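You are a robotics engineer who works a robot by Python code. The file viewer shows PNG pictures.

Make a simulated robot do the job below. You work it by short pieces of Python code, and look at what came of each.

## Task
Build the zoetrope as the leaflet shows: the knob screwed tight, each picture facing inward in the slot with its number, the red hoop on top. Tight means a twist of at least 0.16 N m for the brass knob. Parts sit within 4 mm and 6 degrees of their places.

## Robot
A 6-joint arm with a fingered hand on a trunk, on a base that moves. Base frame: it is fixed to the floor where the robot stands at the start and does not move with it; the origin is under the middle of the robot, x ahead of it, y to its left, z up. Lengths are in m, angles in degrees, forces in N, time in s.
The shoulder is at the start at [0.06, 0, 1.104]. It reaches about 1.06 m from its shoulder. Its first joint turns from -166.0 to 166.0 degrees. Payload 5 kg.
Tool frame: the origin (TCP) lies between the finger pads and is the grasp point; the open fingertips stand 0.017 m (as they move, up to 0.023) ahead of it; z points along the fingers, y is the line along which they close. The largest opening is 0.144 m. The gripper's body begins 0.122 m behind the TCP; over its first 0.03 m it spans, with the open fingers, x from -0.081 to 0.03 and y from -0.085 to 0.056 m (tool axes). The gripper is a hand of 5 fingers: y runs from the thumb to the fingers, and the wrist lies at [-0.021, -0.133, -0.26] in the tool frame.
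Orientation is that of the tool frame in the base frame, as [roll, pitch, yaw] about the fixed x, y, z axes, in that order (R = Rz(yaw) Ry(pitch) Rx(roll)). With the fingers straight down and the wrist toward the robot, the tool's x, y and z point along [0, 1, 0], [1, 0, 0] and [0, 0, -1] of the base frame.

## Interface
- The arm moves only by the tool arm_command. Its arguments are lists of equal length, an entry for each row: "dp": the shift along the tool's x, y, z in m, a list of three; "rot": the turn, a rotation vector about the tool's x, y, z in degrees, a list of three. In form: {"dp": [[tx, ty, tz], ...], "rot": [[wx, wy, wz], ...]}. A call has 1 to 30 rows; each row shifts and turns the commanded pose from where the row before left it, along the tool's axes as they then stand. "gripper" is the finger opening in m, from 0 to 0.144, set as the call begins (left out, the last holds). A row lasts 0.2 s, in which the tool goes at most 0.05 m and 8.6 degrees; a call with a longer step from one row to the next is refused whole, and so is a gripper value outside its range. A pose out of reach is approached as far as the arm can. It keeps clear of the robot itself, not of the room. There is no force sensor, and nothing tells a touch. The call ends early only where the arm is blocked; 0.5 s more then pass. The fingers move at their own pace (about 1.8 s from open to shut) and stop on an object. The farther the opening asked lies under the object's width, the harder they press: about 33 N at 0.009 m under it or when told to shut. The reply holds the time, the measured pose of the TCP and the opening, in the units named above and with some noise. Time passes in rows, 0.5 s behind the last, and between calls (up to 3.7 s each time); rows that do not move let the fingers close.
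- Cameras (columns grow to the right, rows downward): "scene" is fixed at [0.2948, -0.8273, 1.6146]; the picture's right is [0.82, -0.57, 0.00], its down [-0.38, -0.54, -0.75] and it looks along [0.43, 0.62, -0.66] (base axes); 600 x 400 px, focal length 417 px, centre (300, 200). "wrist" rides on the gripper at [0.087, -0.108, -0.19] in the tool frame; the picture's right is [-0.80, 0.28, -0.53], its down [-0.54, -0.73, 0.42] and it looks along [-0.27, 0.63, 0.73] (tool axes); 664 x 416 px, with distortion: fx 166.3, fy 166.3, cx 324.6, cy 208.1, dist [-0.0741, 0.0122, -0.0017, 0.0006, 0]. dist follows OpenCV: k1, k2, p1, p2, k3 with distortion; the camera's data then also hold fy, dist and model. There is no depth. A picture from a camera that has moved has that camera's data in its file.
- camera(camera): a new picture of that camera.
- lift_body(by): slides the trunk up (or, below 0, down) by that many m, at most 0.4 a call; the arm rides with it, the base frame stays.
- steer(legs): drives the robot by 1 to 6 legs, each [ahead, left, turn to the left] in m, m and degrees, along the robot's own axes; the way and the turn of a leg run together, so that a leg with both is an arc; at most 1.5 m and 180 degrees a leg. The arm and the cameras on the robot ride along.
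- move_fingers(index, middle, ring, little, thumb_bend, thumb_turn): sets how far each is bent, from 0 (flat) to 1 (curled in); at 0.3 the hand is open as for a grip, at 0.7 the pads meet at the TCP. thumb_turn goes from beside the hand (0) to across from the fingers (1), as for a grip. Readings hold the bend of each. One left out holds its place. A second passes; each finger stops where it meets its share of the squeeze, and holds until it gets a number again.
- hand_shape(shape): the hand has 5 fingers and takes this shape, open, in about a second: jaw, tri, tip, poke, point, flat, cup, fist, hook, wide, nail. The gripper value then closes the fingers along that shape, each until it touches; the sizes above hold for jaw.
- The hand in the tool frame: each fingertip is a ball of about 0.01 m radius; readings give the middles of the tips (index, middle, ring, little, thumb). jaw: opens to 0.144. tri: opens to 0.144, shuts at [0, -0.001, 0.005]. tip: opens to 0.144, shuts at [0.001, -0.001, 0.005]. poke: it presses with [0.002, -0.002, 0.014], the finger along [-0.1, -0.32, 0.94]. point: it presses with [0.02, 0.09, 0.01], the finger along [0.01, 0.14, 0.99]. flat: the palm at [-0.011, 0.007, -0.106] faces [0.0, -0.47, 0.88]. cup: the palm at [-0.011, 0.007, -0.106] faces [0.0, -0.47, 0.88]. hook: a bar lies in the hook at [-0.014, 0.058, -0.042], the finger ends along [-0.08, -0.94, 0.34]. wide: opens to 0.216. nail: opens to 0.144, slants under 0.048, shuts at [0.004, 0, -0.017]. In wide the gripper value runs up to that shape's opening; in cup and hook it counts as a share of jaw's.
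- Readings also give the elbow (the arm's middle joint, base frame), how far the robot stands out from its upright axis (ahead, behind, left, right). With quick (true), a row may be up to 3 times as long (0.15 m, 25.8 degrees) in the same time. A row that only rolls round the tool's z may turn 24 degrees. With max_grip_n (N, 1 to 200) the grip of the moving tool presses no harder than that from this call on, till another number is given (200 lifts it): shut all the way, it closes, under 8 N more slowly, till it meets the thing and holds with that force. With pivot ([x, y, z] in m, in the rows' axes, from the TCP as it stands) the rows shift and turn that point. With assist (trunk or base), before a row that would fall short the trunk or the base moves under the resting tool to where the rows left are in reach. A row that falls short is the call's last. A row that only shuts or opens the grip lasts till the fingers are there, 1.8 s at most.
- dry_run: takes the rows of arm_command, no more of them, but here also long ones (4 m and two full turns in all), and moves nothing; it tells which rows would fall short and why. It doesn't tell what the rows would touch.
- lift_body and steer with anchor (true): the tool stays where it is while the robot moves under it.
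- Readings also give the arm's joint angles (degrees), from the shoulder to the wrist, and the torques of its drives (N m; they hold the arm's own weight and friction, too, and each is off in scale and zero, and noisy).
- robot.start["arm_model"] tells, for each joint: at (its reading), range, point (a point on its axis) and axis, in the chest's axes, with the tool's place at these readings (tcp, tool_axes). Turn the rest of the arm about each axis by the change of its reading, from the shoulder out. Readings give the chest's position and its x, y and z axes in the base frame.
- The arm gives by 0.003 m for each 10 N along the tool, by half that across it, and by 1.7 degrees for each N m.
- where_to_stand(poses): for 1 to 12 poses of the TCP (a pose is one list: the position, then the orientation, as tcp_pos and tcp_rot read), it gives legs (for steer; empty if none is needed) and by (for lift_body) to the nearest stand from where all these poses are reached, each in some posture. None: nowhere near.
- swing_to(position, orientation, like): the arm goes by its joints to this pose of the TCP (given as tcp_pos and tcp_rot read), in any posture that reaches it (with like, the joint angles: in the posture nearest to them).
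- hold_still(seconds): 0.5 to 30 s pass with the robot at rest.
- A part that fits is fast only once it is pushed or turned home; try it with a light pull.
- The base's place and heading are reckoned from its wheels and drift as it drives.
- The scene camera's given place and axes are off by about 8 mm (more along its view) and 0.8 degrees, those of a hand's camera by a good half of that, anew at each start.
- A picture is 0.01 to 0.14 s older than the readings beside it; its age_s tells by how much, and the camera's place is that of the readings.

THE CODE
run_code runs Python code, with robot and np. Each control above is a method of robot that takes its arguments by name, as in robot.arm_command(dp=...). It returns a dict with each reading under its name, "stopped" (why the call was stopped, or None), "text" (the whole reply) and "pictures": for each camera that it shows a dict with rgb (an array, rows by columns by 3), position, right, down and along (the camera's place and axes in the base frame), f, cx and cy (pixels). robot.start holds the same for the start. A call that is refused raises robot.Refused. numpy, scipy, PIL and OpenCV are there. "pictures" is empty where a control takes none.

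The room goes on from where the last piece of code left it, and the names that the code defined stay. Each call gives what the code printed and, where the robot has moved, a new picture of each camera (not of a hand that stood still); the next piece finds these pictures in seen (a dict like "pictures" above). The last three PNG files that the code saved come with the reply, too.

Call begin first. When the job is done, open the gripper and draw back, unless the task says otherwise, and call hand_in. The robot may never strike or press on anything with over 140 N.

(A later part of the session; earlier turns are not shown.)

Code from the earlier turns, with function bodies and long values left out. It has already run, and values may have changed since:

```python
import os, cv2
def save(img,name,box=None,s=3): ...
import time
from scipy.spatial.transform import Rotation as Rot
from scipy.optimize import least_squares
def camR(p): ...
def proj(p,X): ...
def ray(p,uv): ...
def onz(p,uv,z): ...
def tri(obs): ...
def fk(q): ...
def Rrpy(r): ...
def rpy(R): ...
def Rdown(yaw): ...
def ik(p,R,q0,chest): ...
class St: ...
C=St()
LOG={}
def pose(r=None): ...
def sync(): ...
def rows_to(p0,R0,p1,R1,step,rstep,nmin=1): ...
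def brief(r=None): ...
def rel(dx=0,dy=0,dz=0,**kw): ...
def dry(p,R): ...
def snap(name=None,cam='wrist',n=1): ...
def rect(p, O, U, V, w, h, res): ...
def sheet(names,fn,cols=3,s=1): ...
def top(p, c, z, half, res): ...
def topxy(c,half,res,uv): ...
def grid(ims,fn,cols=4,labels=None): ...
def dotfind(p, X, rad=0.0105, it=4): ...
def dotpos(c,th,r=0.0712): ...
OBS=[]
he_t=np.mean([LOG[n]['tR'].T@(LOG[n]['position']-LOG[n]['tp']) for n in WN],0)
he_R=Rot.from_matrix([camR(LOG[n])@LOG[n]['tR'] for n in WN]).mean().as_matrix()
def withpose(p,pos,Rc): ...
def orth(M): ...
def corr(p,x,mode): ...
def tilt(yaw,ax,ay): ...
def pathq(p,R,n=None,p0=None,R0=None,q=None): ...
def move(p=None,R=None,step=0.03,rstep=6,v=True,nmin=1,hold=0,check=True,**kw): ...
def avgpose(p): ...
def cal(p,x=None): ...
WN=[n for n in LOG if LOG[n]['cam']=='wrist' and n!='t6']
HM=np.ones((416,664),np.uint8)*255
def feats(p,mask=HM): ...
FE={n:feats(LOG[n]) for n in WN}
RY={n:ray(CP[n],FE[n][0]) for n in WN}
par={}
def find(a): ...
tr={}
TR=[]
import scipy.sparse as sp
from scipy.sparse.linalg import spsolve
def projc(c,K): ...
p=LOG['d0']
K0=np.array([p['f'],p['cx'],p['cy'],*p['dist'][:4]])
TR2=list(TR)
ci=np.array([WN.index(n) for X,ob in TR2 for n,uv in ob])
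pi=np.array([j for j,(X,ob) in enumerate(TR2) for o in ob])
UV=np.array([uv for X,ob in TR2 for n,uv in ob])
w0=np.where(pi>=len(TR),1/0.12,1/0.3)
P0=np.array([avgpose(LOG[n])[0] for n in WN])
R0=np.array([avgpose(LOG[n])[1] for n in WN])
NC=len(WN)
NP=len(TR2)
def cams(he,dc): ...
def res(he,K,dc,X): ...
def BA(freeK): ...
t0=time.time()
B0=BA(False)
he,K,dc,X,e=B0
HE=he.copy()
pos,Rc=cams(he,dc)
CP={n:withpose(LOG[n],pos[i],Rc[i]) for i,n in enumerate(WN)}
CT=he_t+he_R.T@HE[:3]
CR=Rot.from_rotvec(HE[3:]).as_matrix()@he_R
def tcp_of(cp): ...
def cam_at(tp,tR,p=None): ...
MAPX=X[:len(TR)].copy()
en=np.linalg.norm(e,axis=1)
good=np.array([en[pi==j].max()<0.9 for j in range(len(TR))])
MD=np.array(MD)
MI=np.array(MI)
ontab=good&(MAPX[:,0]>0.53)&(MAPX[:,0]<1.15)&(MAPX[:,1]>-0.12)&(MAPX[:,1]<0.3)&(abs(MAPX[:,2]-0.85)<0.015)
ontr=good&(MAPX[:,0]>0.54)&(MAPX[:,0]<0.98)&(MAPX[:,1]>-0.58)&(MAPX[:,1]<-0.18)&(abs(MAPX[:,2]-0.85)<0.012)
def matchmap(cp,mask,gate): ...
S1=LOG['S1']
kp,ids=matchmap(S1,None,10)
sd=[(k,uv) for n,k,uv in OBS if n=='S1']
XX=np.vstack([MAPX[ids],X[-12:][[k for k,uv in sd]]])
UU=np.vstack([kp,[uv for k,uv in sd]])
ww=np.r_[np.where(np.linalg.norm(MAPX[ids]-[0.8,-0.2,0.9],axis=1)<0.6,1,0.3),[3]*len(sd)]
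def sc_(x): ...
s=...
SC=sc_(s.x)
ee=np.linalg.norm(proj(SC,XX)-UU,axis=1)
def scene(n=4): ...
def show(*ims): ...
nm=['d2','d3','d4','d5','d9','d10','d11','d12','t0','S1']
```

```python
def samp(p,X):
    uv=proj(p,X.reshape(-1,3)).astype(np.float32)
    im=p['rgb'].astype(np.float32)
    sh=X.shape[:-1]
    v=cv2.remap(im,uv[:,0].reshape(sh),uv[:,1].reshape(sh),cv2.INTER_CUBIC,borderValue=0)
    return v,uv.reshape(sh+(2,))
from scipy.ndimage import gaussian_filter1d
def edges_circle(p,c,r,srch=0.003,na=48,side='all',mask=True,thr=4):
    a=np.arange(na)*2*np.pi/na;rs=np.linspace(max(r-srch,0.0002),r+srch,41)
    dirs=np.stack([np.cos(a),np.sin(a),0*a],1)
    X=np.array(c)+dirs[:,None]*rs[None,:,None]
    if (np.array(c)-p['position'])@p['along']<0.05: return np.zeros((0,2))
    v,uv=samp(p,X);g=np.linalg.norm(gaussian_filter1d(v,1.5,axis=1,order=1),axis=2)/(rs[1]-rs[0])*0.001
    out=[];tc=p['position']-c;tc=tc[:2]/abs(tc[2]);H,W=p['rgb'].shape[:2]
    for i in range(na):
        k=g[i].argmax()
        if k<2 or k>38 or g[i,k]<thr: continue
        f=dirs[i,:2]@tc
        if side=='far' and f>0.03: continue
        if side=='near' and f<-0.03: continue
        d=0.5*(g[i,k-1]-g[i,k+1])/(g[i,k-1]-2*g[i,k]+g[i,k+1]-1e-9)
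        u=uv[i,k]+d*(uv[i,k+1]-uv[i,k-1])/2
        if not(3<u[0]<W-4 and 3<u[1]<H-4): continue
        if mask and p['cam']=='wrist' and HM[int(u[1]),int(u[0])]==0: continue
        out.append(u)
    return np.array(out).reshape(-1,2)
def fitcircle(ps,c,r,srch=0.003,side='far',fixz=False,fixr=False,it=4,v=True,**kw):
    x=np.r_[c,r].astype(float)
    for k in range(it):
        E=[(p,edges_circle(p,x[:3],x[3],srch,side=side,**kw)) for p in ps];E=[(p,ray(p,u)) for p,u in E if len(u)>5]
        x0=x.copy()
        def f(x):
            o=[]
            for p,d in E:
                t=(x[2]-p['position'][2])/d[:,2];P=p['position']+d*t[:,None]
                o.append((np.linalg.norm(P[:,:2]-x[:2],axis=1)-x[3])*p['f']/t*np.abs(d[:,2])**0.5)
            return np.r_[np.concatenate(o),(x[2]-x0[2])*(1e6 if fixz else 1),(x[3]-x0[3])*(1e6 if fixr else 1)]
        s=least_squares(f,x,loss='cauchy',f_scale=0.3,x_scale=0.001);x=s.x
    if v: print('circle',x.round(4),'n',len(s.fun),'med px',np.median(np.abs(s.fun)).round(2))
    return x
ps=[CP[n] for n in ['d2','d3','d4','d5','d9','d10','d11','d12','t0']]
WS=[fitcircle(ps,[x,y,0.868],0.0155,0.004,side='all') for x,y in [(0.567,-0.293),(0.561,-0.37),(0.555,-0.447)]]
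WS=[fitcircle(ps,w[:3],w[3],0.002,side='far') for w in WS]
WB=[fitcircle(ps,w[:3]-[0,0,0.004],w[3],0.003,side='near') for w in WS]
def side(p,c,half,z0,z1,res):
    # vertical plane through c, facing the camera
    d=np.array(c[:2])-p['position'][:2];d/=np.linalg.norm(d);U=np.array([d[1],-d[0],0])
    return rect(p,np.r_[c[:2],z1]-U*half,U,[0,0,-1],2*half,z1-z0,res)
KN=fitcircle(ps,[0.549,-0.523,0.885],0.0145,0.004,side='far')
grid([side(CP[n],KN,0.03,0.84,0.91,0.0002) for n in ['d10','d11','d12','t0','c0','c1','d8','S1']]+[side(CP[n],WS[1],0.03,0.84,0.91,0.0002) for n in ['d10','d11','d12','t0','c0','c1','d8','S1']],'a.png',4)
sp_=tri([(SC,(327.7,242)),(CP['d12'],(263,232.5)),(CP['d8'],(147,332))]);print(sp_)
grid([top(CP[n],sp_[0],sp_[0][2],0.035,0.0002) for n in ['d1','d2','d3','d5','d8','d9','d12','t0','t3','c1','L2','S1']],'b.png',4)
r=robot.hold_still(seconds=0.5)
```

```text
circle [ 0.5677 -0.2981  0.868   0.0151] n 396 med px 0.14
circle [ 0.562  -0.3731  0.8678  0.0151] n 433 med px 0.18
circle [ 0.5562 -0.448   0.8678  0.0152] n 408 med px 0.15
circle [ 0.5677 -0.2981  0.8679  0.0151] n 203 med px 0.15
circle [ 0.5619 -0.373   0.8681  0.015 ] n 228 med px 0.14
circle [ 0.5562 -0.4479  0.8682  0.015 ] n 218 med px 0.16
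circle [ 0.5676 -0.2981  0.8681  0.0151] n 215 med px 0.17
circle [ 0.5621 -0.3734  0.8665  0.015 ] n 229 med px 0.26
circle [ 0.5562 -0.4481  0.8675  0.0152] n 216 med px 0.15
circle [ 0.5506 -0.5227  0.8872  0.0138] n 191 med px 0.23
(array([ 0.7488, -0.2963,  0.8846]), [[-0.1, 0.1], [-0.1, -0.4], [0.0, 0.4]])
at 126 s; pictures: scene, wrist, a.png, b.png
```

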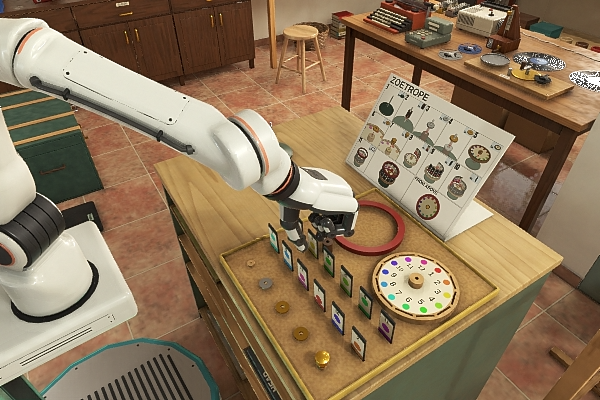

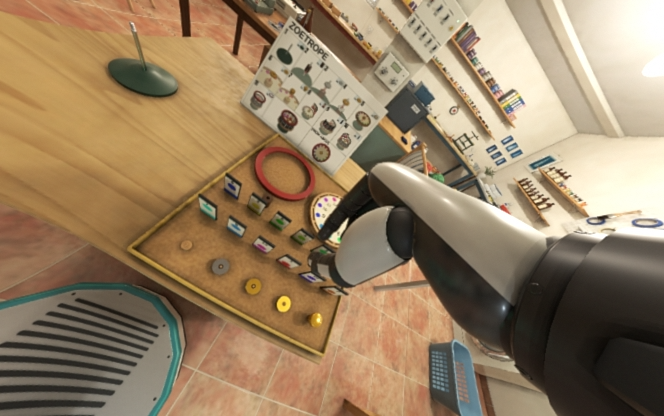

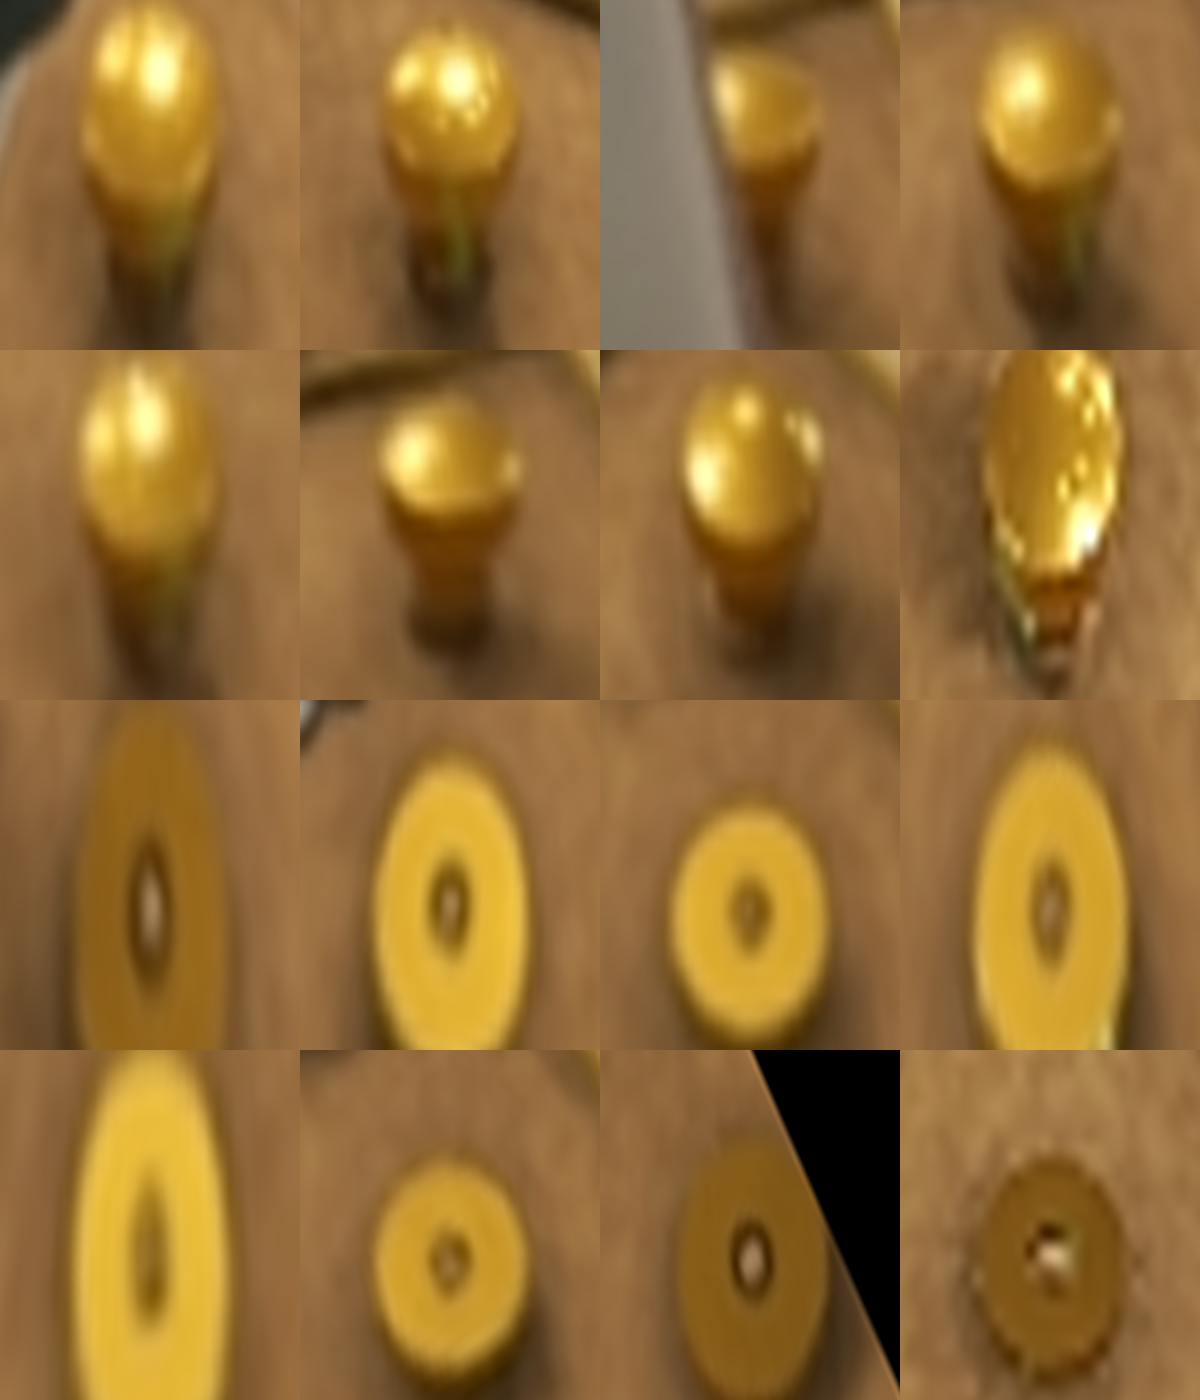

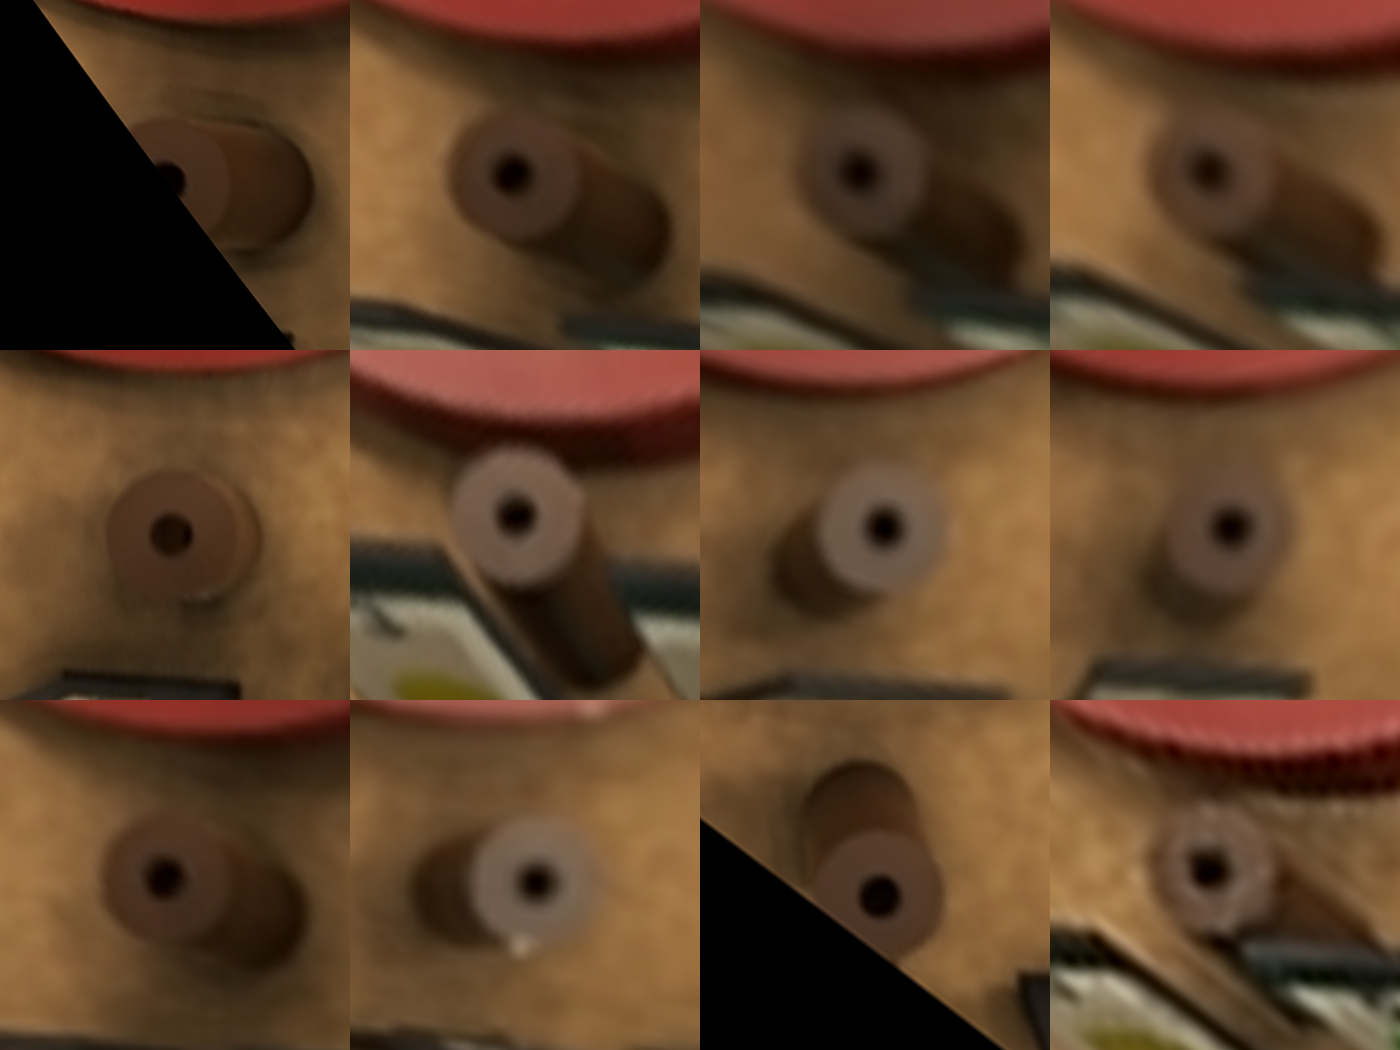

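```python
ps=[CP[n] for n in ['d2','d3','d5','d8','d9','d12','t0','t3','c1','L2']]
SPh=fitcircle(ps,[0.748,-0.2955,0.889],0.0042,0.003,side='all',na=24)
SPc=fitcircle(ps,SPh[:3],0.013,0.002,side='far')
ps=[CP[n] for n in ['d0','d1','d2','d5','d6','d8','d9','t4','t5','t7']]
HUBh=fitcircle(ps,[0.8317,-0.5011,0.895],0.0042,0.003,side='all',na=24)
HUB=fitcircle(ps,HUBh[:3],0.016,0.003,side='far')
DISC=fitcircle(ps,[0.8317,-0.5011,0.8746],0.093,0.004,side='far')
hc=onz(SC,[(367,222.5)],0.868)[0];print(hc)
ps=[CP[n] for n in ['d1','d2','d3','d5','d9','d12','t0','t3','c1','L2']]
HO=fitcircle(ps,hc,0.097,0.006,side='far');HI=fitcircle(ps,HO[:3],0.078,0.006,side='near')
ps=[CP['s%d'%i] for i in range(11)]
BASE=fitcircle(ps,[0.85,0.115,0.848],0.06,0.01,side='far');BASE=fitcircle(ps,BASE[:3],BASE[3],0.003,side='far')
show(np.hstack([side(CP[n],BASE,0.025,0.84,0.99,0.00015) for n in ['s0','s9','s10','c0','d3','S1']]),
     np.hstack([top(CP[n],DISC,0.8746,0.1,0.0002) for n in ['d0','t5']]))
r=robot.hold_still(seconds=0.5)
```

```text
circle [ 0.747  -0.2967  0.8894  0.0038] n 242 med px 0.13
circle [ 0.7472 -0.2967  0.8896  0.0128] n 214 med px 0.14
circle [ 0.8318 -0.5011  0.892   0.0038] n 242 med px 0.14
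circle [ 0.8315 -0.5012  0.8918  0.0161] n 252 med px 0.15
circle [ 0.8317 -0.5011  0.8744  0.094 ] n 233 med px 0.11
[ 0.8857 -0.2906  0.868 ]
circle [ 0.8783 -0.2966  0.8717  0.0959] n 215 med px 0.17
circle [ 0.8781 -0.2967  0.8707  0.0785] n 246 med px 0.14
circle [0.8493 0.1366 0.856  0.058 ] n 135 med px 1.78
circle [0.8483 0.1382 0.8589 0.057 ] n 103 med px 0.6
at 126 s; pictures: scene, wrist, a.png, b.png
```

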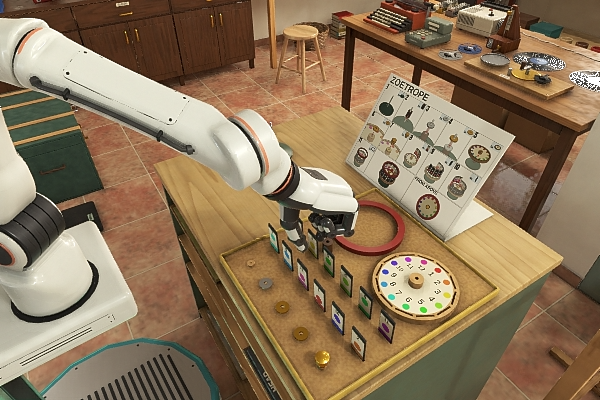

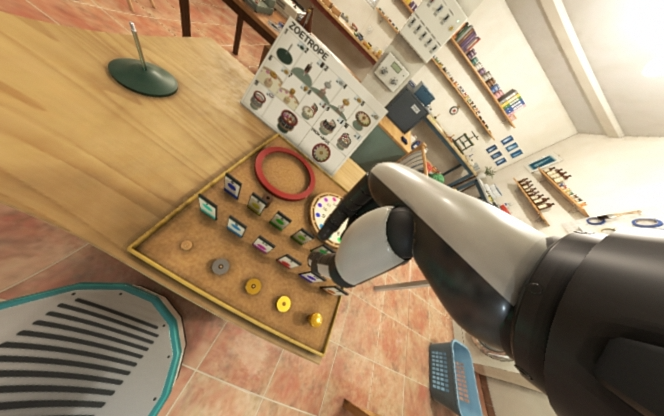

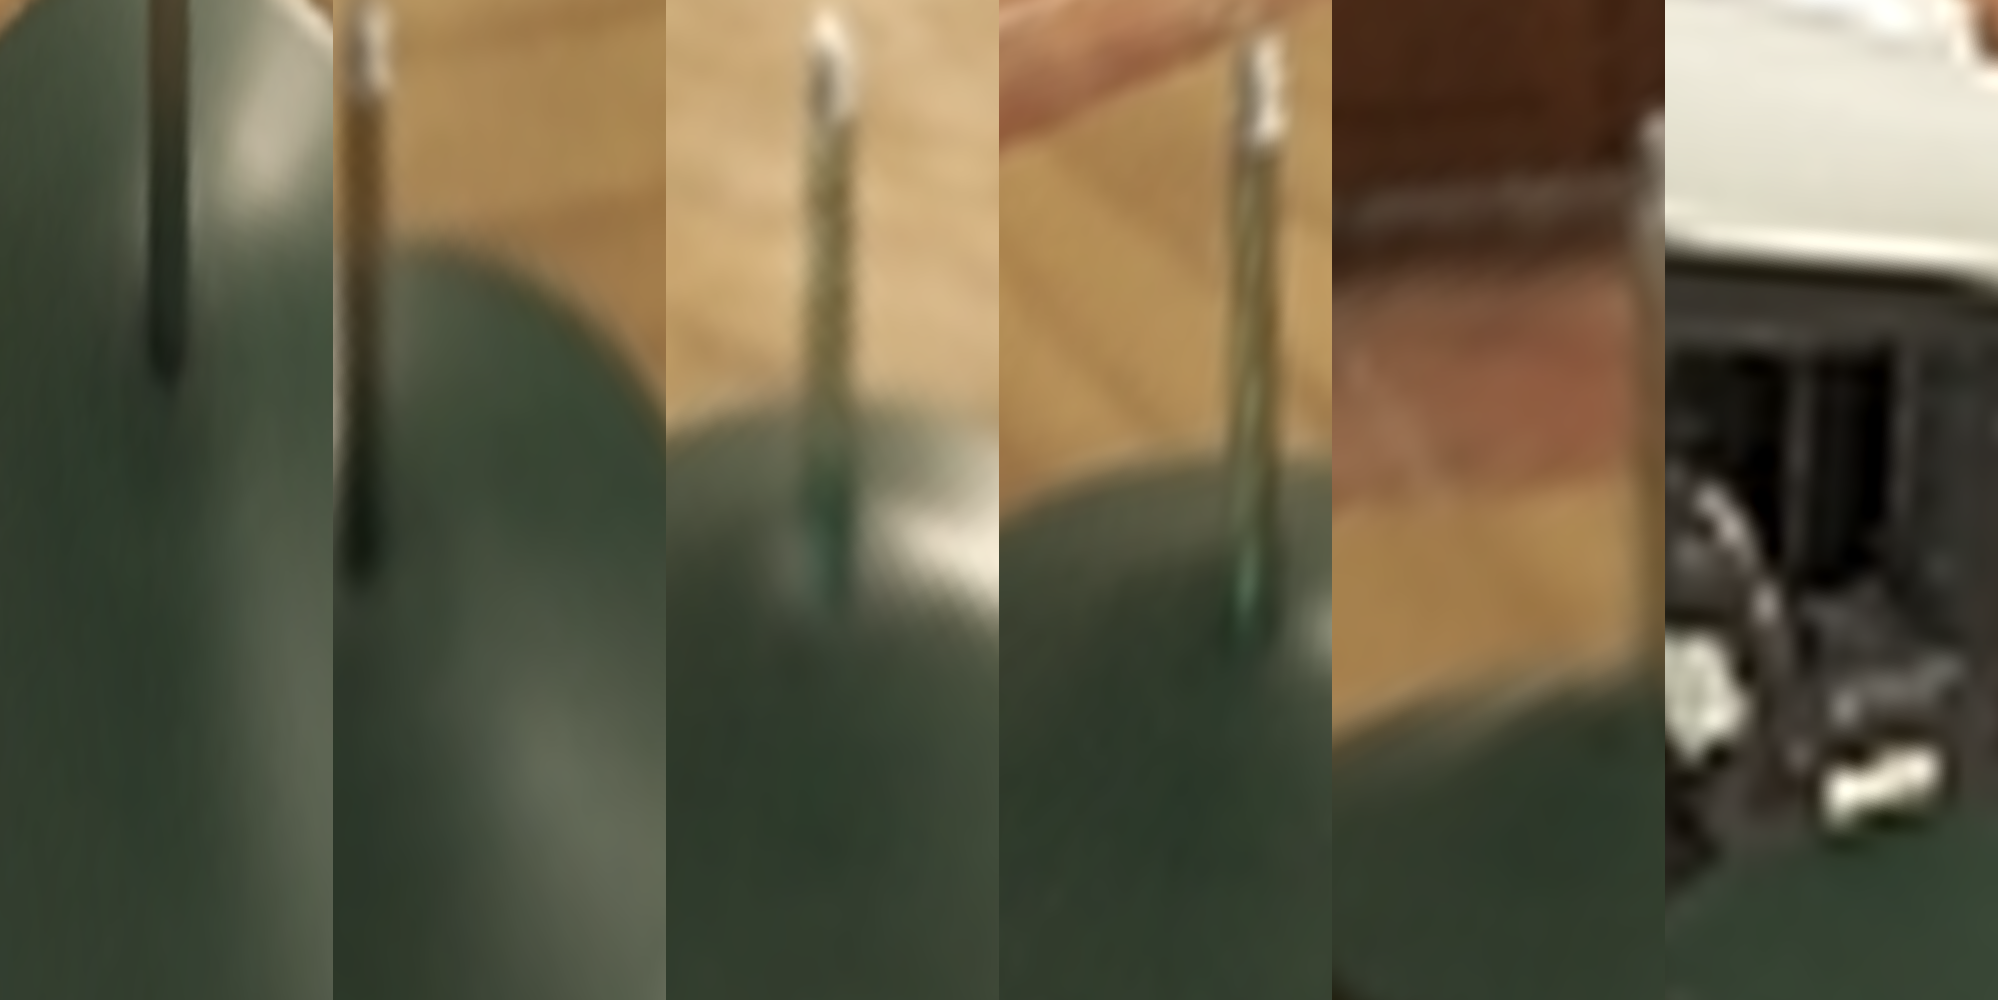

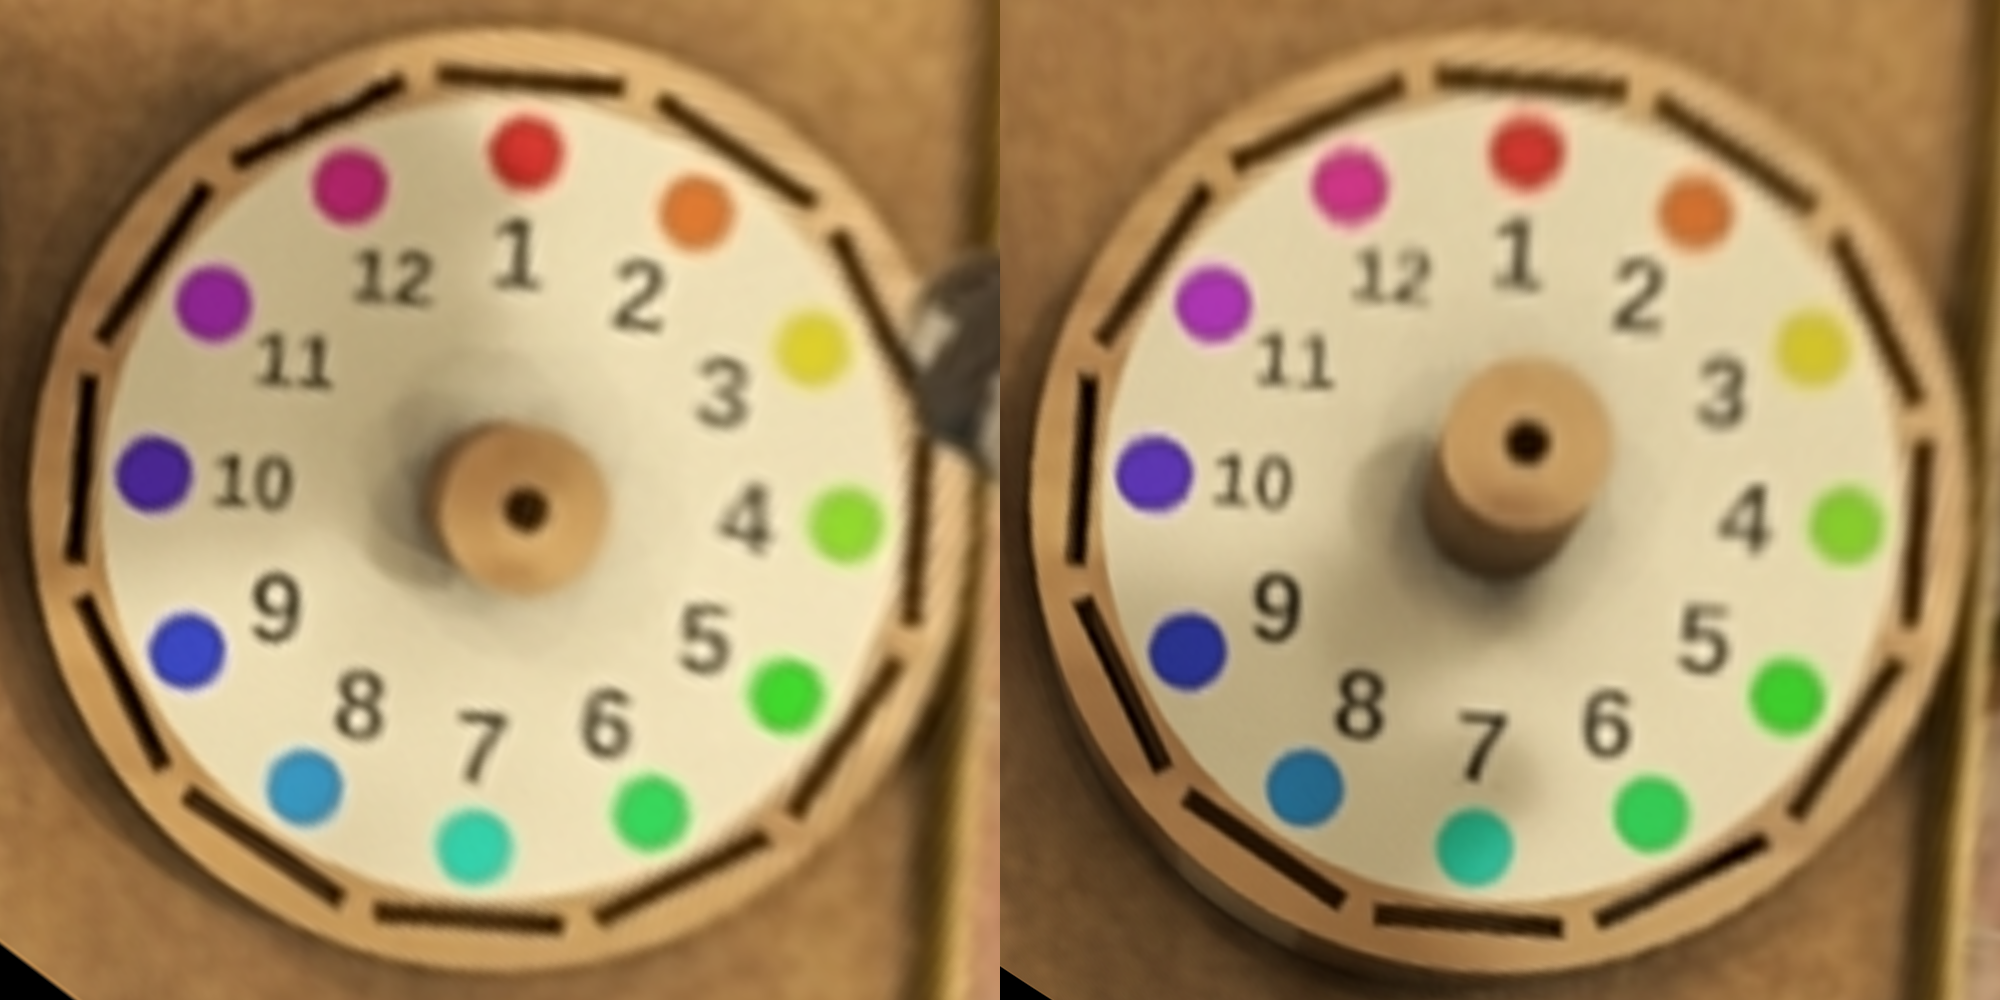

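```python
print(onz(CP['s1'],[(199,271)],0.845),onz(CP['s2'],[(227,303)],0.845))
b0=onz(CP['s1'],[(199,271)],0.845)[0]
ps=[CP['s%d'%i] for i in range(11)]
BASE=fitcircle(ps,b0,0.06,0.012,side='far');BASE=fitcircle(ps,BASE[:3],BASE[3],0.003,side='far')
BASE2=fitcircle(ps,BASE[:3],BASE[3],0.003,side='near')
CP['S2']=scene(8)
show(np.hstack([side(CP[n],BASE,0.018,0.84,0.99,0.00015) for n in ['s0','s3','s9','s10','s7','c0','d3','S2']]))
r=robot.hold_still(seconds=0.5)
```

```text
[[0.8764 0.1619 0.845 ]] [[0.8816 0.1641 0.845 ]]
circle [0.8816 0.1549 0.8491 0.066 ] n 231 med px 0.14
circle [0.8816 0.1549 0.8492 0.066 ] n 232 med px 0.18
circle [0.8817 0.1551 0.8427 0.0666] n 271 med px 0.27
at 127 s; pictures: scene, wrist, a.png
```

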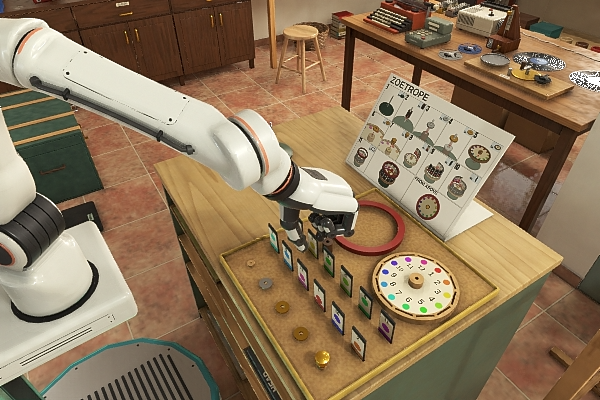

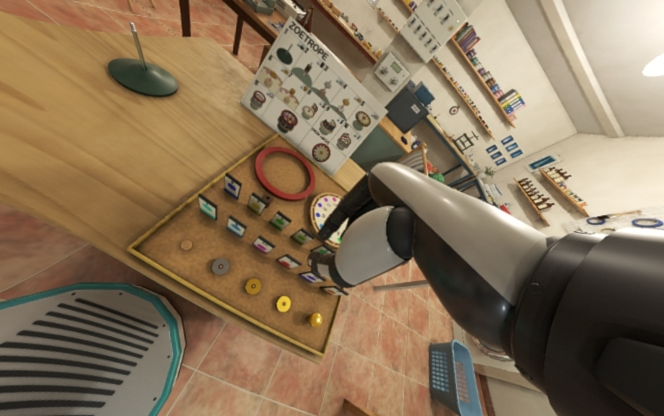

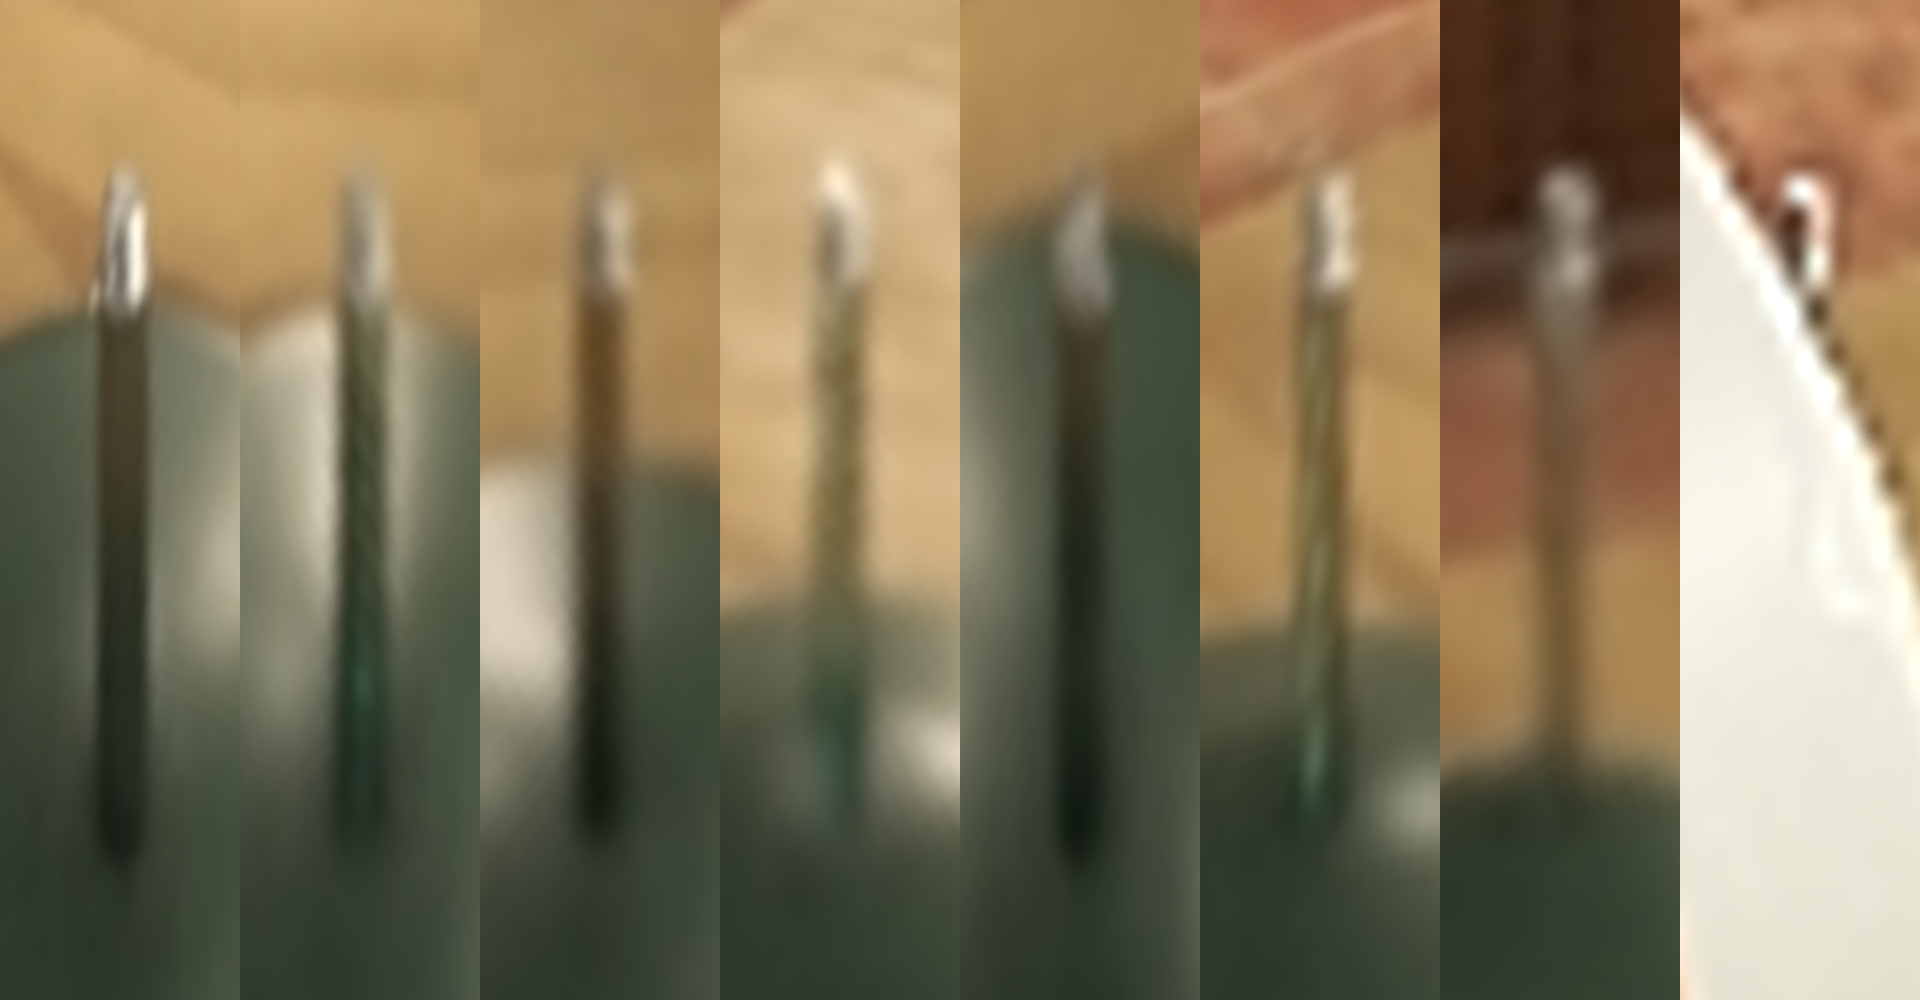

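```python
SPX=np.array([0.8816,0.1549])
P=SC['position']+0.45*ray(SC,[(330,200)])[0];xv=(P-SC['position']);xv/=np.linalg.norm(xv)
for a in [45,60,75,90]:
    z=np.cos(np.radians(a))*SC['down']+np.sin(np.radians(a))*SC['right'];z-=xv*(z@xv);z/=np.linalg.norm(z)
    Rs=np.stack([xv,np.cross(z,xv),z],1)
    print(a,P,rpy(Rs));print(pathq(P,Rs).round(2)[[0,-3,-1]])
```

```text
45 [ 0.5108 -0.5691  1.3245] [132.1705  40.2441  48.8024]
[[  52.09   -3.43    0.    110.95   25.15   50.79  -86.47    0.  ]
 [  60.17  -18.69    0.    118.76   50.76   30.52 -106.67    0.  ]
 [  65.4   -21.69    0.    121.18   97.27   24.8  -152.63    0.  ]]
60 [ 0.5108 -0.5691  1.3245] [117.1606  40.2441  48.8024]
[[  53.24   -4.06    0.    112.5    29.89   50.41  -91.97    0.  ]
 [  66.29  -18.55    0.    123.72   75.56   41.15 -139.49    0.  ]
 [  74.32  -18.25    0.    124.02  101.21   51.97 -172.      0.01]]
75 [ 0.5108 -0.5691  1.3245] [102.1336  40.2441  48.8024]
[[  54.45   -4.48    0.    113.9    34.54   50.61  -97.76    0.  ]
 [  71.87  -15.59    0.    126.71   84.67   57.45 -161.03    0.  ]
 [  79.92  -13.31    0.    119.91   93.07   69.86 -172.      0.06]]
90 [ 0.5108 -0.5691  1.3245] [87.0967 40.2441 48.8024]
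[[  54.77   -3.62    0.    114.08   36.23   51.9  -100.54    0.  ]
 [  76.97  -10.93    0.    124.67   83.92   74.38 -172.      0.03]
 [  82.71   -7.42    0.    114.28   88.45   83.52 -172.      0.12]]
at 127 s; pictures: none, as the robot has not moved
```

```python
a=45;z=np.cos(np.radians(a))*SC['down']+np.sin(np.radians(a))*SC['right'];z-=xv*(z@xv);z/=np.linalg.norm(z)
Rs=np.stack([xv,np.cross(z,xv),z],1)
move(P,Rs)
def handview(p,x=0,res=0.0004,y0=-0.1,y1=0.1,z0=-0.14,z1=0.04):
    tp,tR=p['tp'],p['tR']
    im=rect(p,tp+tR@[x,y0,z0],tR[:,1],tR[:,2],y1-y0,z1-z0,res).copy()
    for y in np.arange(np.ceil(y0/0.02)*0.02,y1,0.02):
        for z in np.arange(np.ceil(z0/0.02)*0.02,z1,0.02):
            cv2.circle(im,(int(round((y-y0)/res)),int(round((z-z0)/res))),3 if abs(y)+abs(z)<1e-6 else 1,(255,0,0),-1)
    for t in p['tips']: cv2.circle(im,(int((t[1]-y0)/res),int((t[2]-z0)/res)),int(0.01/res),(0,255,255),1)
    return im
ims=[];lab=[]
for sh,gs in [('tip',[0.045,0.028,0.003]),('tri',[0.045,0.028,0.003]),('jaw',[0.003]),('nail',[0.03])]:
    r=robot.hand_shape(shape=sh);C.last=r
    for g in gs:
        move(gripper=g,hold=6,v=False);ims.append(handview(scene(2)));lab.append('%s %.3f'%(sh,g))
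r=robot.hand_shape(shape='tri');C.last=r
move(gripper=0.04,hold=6,v=False)
grid(ims,'a.png',3,lab)
```

```text
t 130.5 tcp [0.5085, -0.5662, 1.3266] [132.1, 40.2, 48.7] err mm [-2.3  2.9  2.1] deg [-0.   -0.07 -0.06] gap 0.0214 q [65.3, -22.1, 0.0, 121.2, 96.4, 24.4, -151.5]
at 163 s; pictures: scene, wrist, a.png
```

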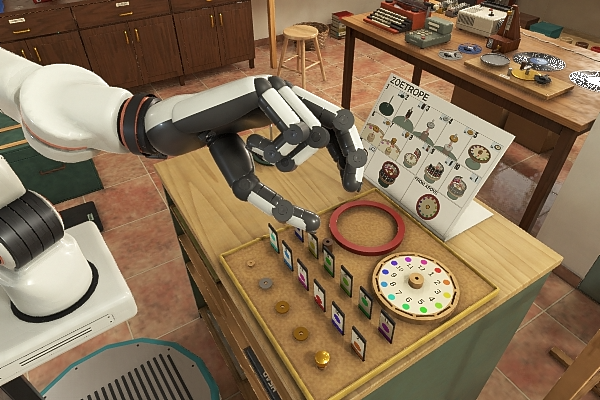

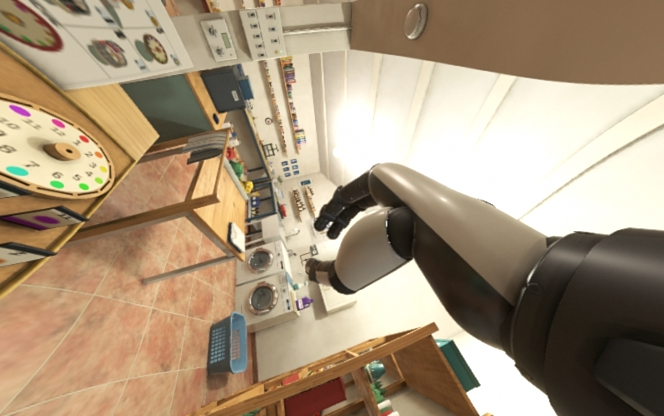

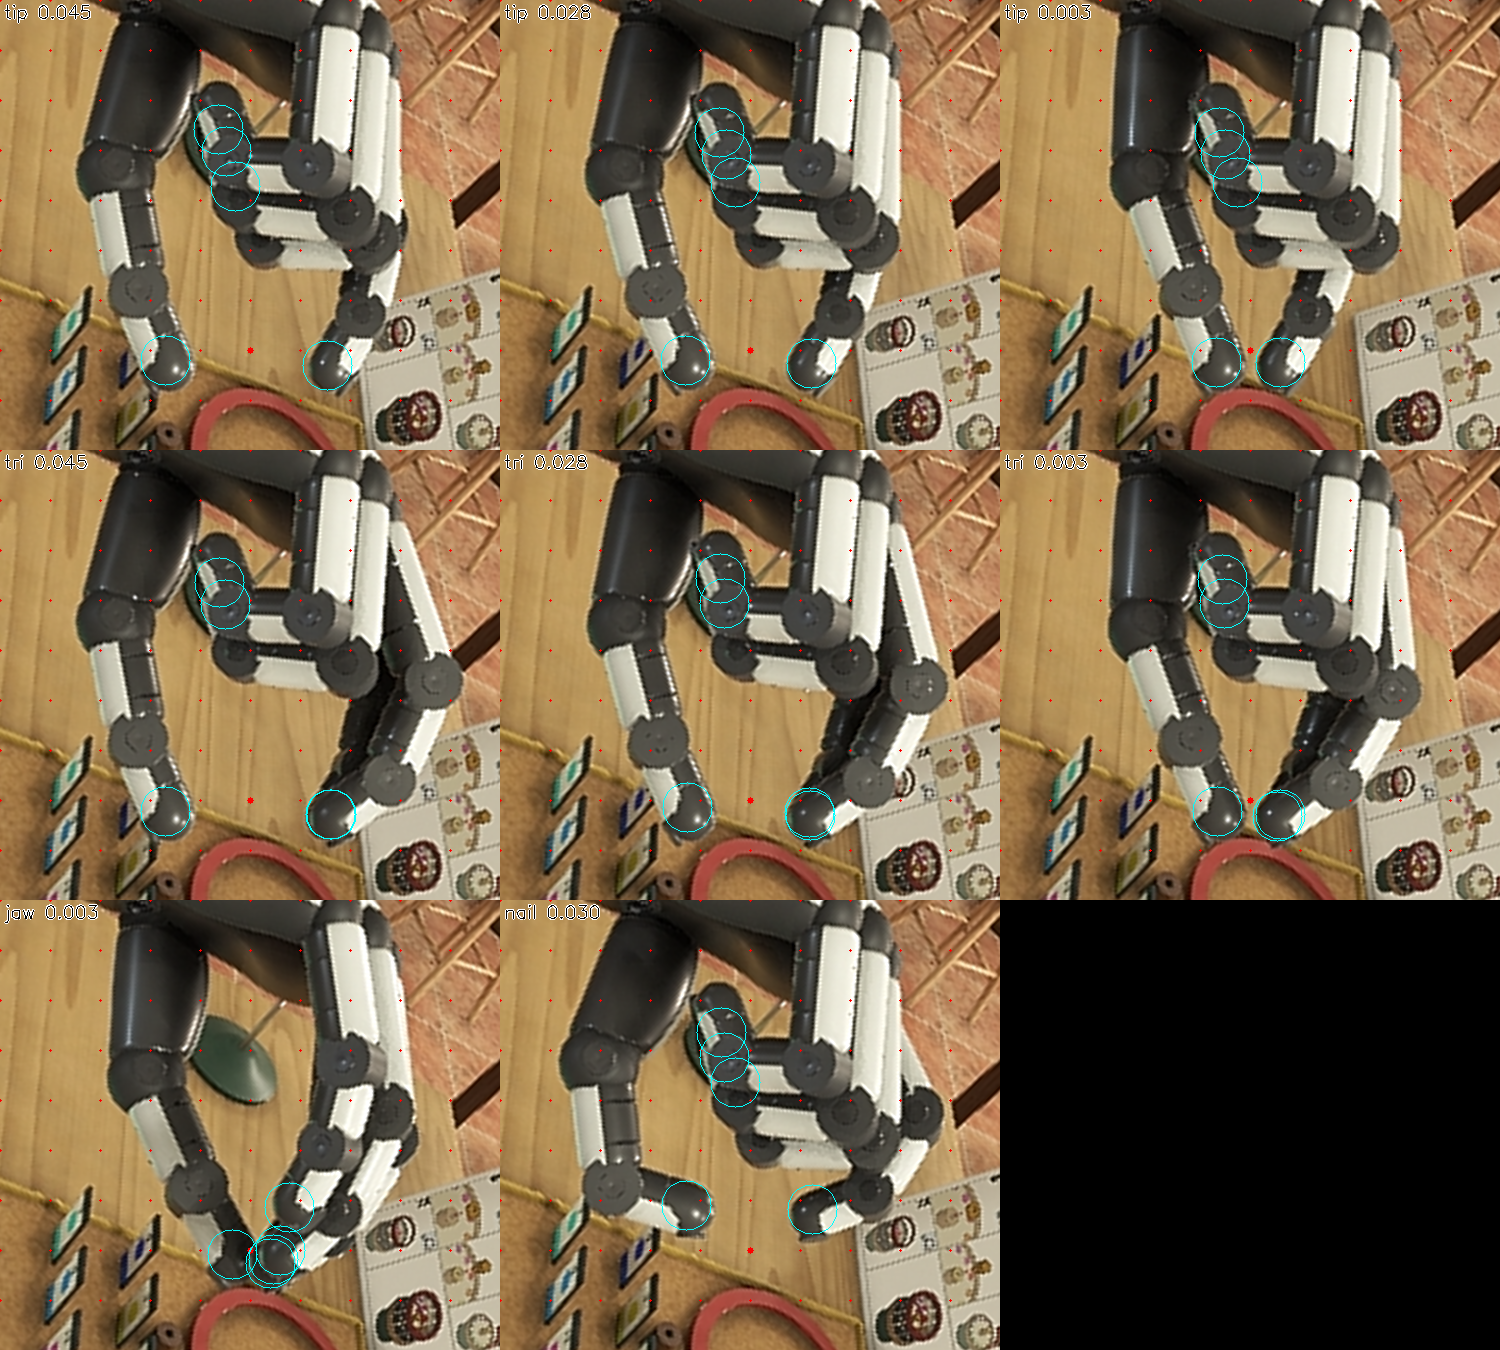

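```python
move([0.58,-0.42,1.08],90)
def localize(p,v=True,excl=None):
    c0=cal(p);c=c0;R0_=camR(c0)
    kp,ids=matchmap(c0,HM,2.5)
    keep=ACT[ids]
    kp,ids=kp[keep],ids[keep]
    XX=MAPX[ids]
    def cc(x): return withpose(p,c0['position']+x[:3],Rot.from_rotvec(x[3:]).as_matrix()@R0_)
    w=np.ones(len(ids));x=np.zeros(6)
    for k in range(4):
        s=least_squares(lambda x:np.r_[((proj(cc(x),XX)-kp)*w[:,None]/0.3).ravel(),x[:3]/PRIOR[0],x[3:]/PRIOR[1]],x,x_scale=0.001);x=s.x
        ee=np.linalg.norm(proj(cc(x),XX)-kp,axis=1);w=1/(1+(ee/0.5)**2)
    c=cc(x);c['vp'],c['vR']=tcp_of(c);sd=np.sqrt(np.diag(np.linalg.inv(s.jac.T@s.jac)))
    near=np.linalg.norm(XX-c['position'],axis=1)<0.6
    c['nin']=((ee<0.6)&near).sum()
    if v: print('loc n',(ee<0.6).sum(),'near',c['nin'],'corr',(x*1000).round(1),'sd',(sd[:3]*1000).round(2),'vtcp',c['vp'],rpy(c['vR']).round(2))
    return c
PRIOR=[0.0007,0.0015]
ACT=good.copy()
def look(name=None,n=2,v=True):
    c=localize(snap(n=n),v)
    if name: CP[name]=c
    return c
for i,(p,y) in enumerate([([0.57,-0.55,0.96],85),([0.57,-0.47,0.96],85),([0.57,-0.38,0.96],85),([0.6,-0.62,0.97],95)]):
    move(p,y,hold=2);look('k%d'%i);look()
show(np.vstack([rect(CP[n],[0.655,-0.17,0.94],[-0.0764,-0.997,0],[0,0,-1],0.42,0.09,0.00025) for n in ['k0','k1','k2','k3','S2']]))
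```

```text
t 166.3 tcp [0.5799, -0.4193, 1.0819] [-179.8, 0.1, 90.1] err mm [-0.1  0.7  1.9] deg [-0.1  0.2  0.1] gap 0.0408 q [55.0, 1.7, 0.0, 106.5, 19.5, 64.1, -89.8] 
t 168.1 tcp [0.5704, -0.5482, 0.9612] [179.9, -0.3, 85.2] err mm [0.4 1.8 1.2] deg [ 0.29 -0.13  0.2 ] gap 0.0408 q [63.3, 22.7, 0.0, 97.2, 28.9, 56.0, -100.1] 
loc n 369 near 34 corr [-1.  -0.6  0.9  1.   0.6  1. ] sd [0.11 0.12 0.1 ] vtcp [ 0.5693 -0.5489  0.9617] [179.99  -0.19  85.22]
loc n 365 near 37 corr [-0.9 -0.6  0.9  1.   0.5  1.1] sd [0.11 0.12 0.1 ] vtcp [ 0.5693 -0.5489  0.9616] [179.98  -0.19  85.22]
t 169.2 tcp [0.5716, -0.4693, 0.9597] [180.0, 0.1, 85.2] err mm [ 1.6  0.7 -0.3] deg [-0.1   0.01  0.2 ] gap 0.0408 q [58.7, 12.6, 0.0, 111.5, 33.7, 49.0, -98.5] 
loc n 380 near 30 corr [-0.9  1.   0.3 -0.2 -0.6 -0.6] sd [0.13 0.12 0.1 ] vtcp [ 0.5709 -0.4686  0.9602] [179.93   0.11  85.17]
loc n 371 near 23 corr [-0.8  1.   0.3 -0.1 -0.6 -0.5] sd [0.14 0.13 0.1 ] vtcp [ 0.5709 -0.4686  0.9602] [179.93   0.11  85.17]
t 170.4 tcp [0.5698, -0.3804, 0.9618] [-179.9, 0.0, 85.2] err mm [-0.2 -0.4  1.8] deg [0.01 0.1  0.2 ] gap 0.0408 q [52.3, 1.7, 0.0, 124.7, 36.8, 42.7, -93.7] 
loc n 349 near 20 corr [-0.5  1.2 -0.1  0.1 -0.3  0.1] sd [0.15 0.13 0.11] vtcp [ 0.5694 -0.3794  0.9617] [179.96   0.06  85.18]
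loc n 345 near 23 corr [-0.4  1.3 -0.1  0.1 -0.3  0. ] sd [0.15 0.12 0.11] vtcp [ 0.5695 -0.3794  0.9616] [179.96   0.06  85.18]
t 172.9 tcp [0.603, -0.6181, 0.9711] [-179.8, -0.2, 94.9] err mm [3.  1.9 1.1] deg [ 0.18  0.22 -0.1 ] gap 0.0408 q [64.1, 37.9, 0.0, 72.3, 19.4, 72.6, -106.1] 
loc n 369 near 44 corr [-1.  -0.6 -0.2 -1.   1.1  0.6] sd [0.12 0.13 0.1 ] vtcp [ 0.6014 -0.6193  0.9706] [-179.81   -0.18   95.06]
loc n 352 near 37 corr [-1.  -0.6 -0.1 -1.   1.1  0.6] sd [0.13 0.14 0.11] vtcp [ 0.6014 -0.6194  0.9706] [-179.81   -0.18   95.06]
at 173 s; pictures: scene, wrist, a.png
```

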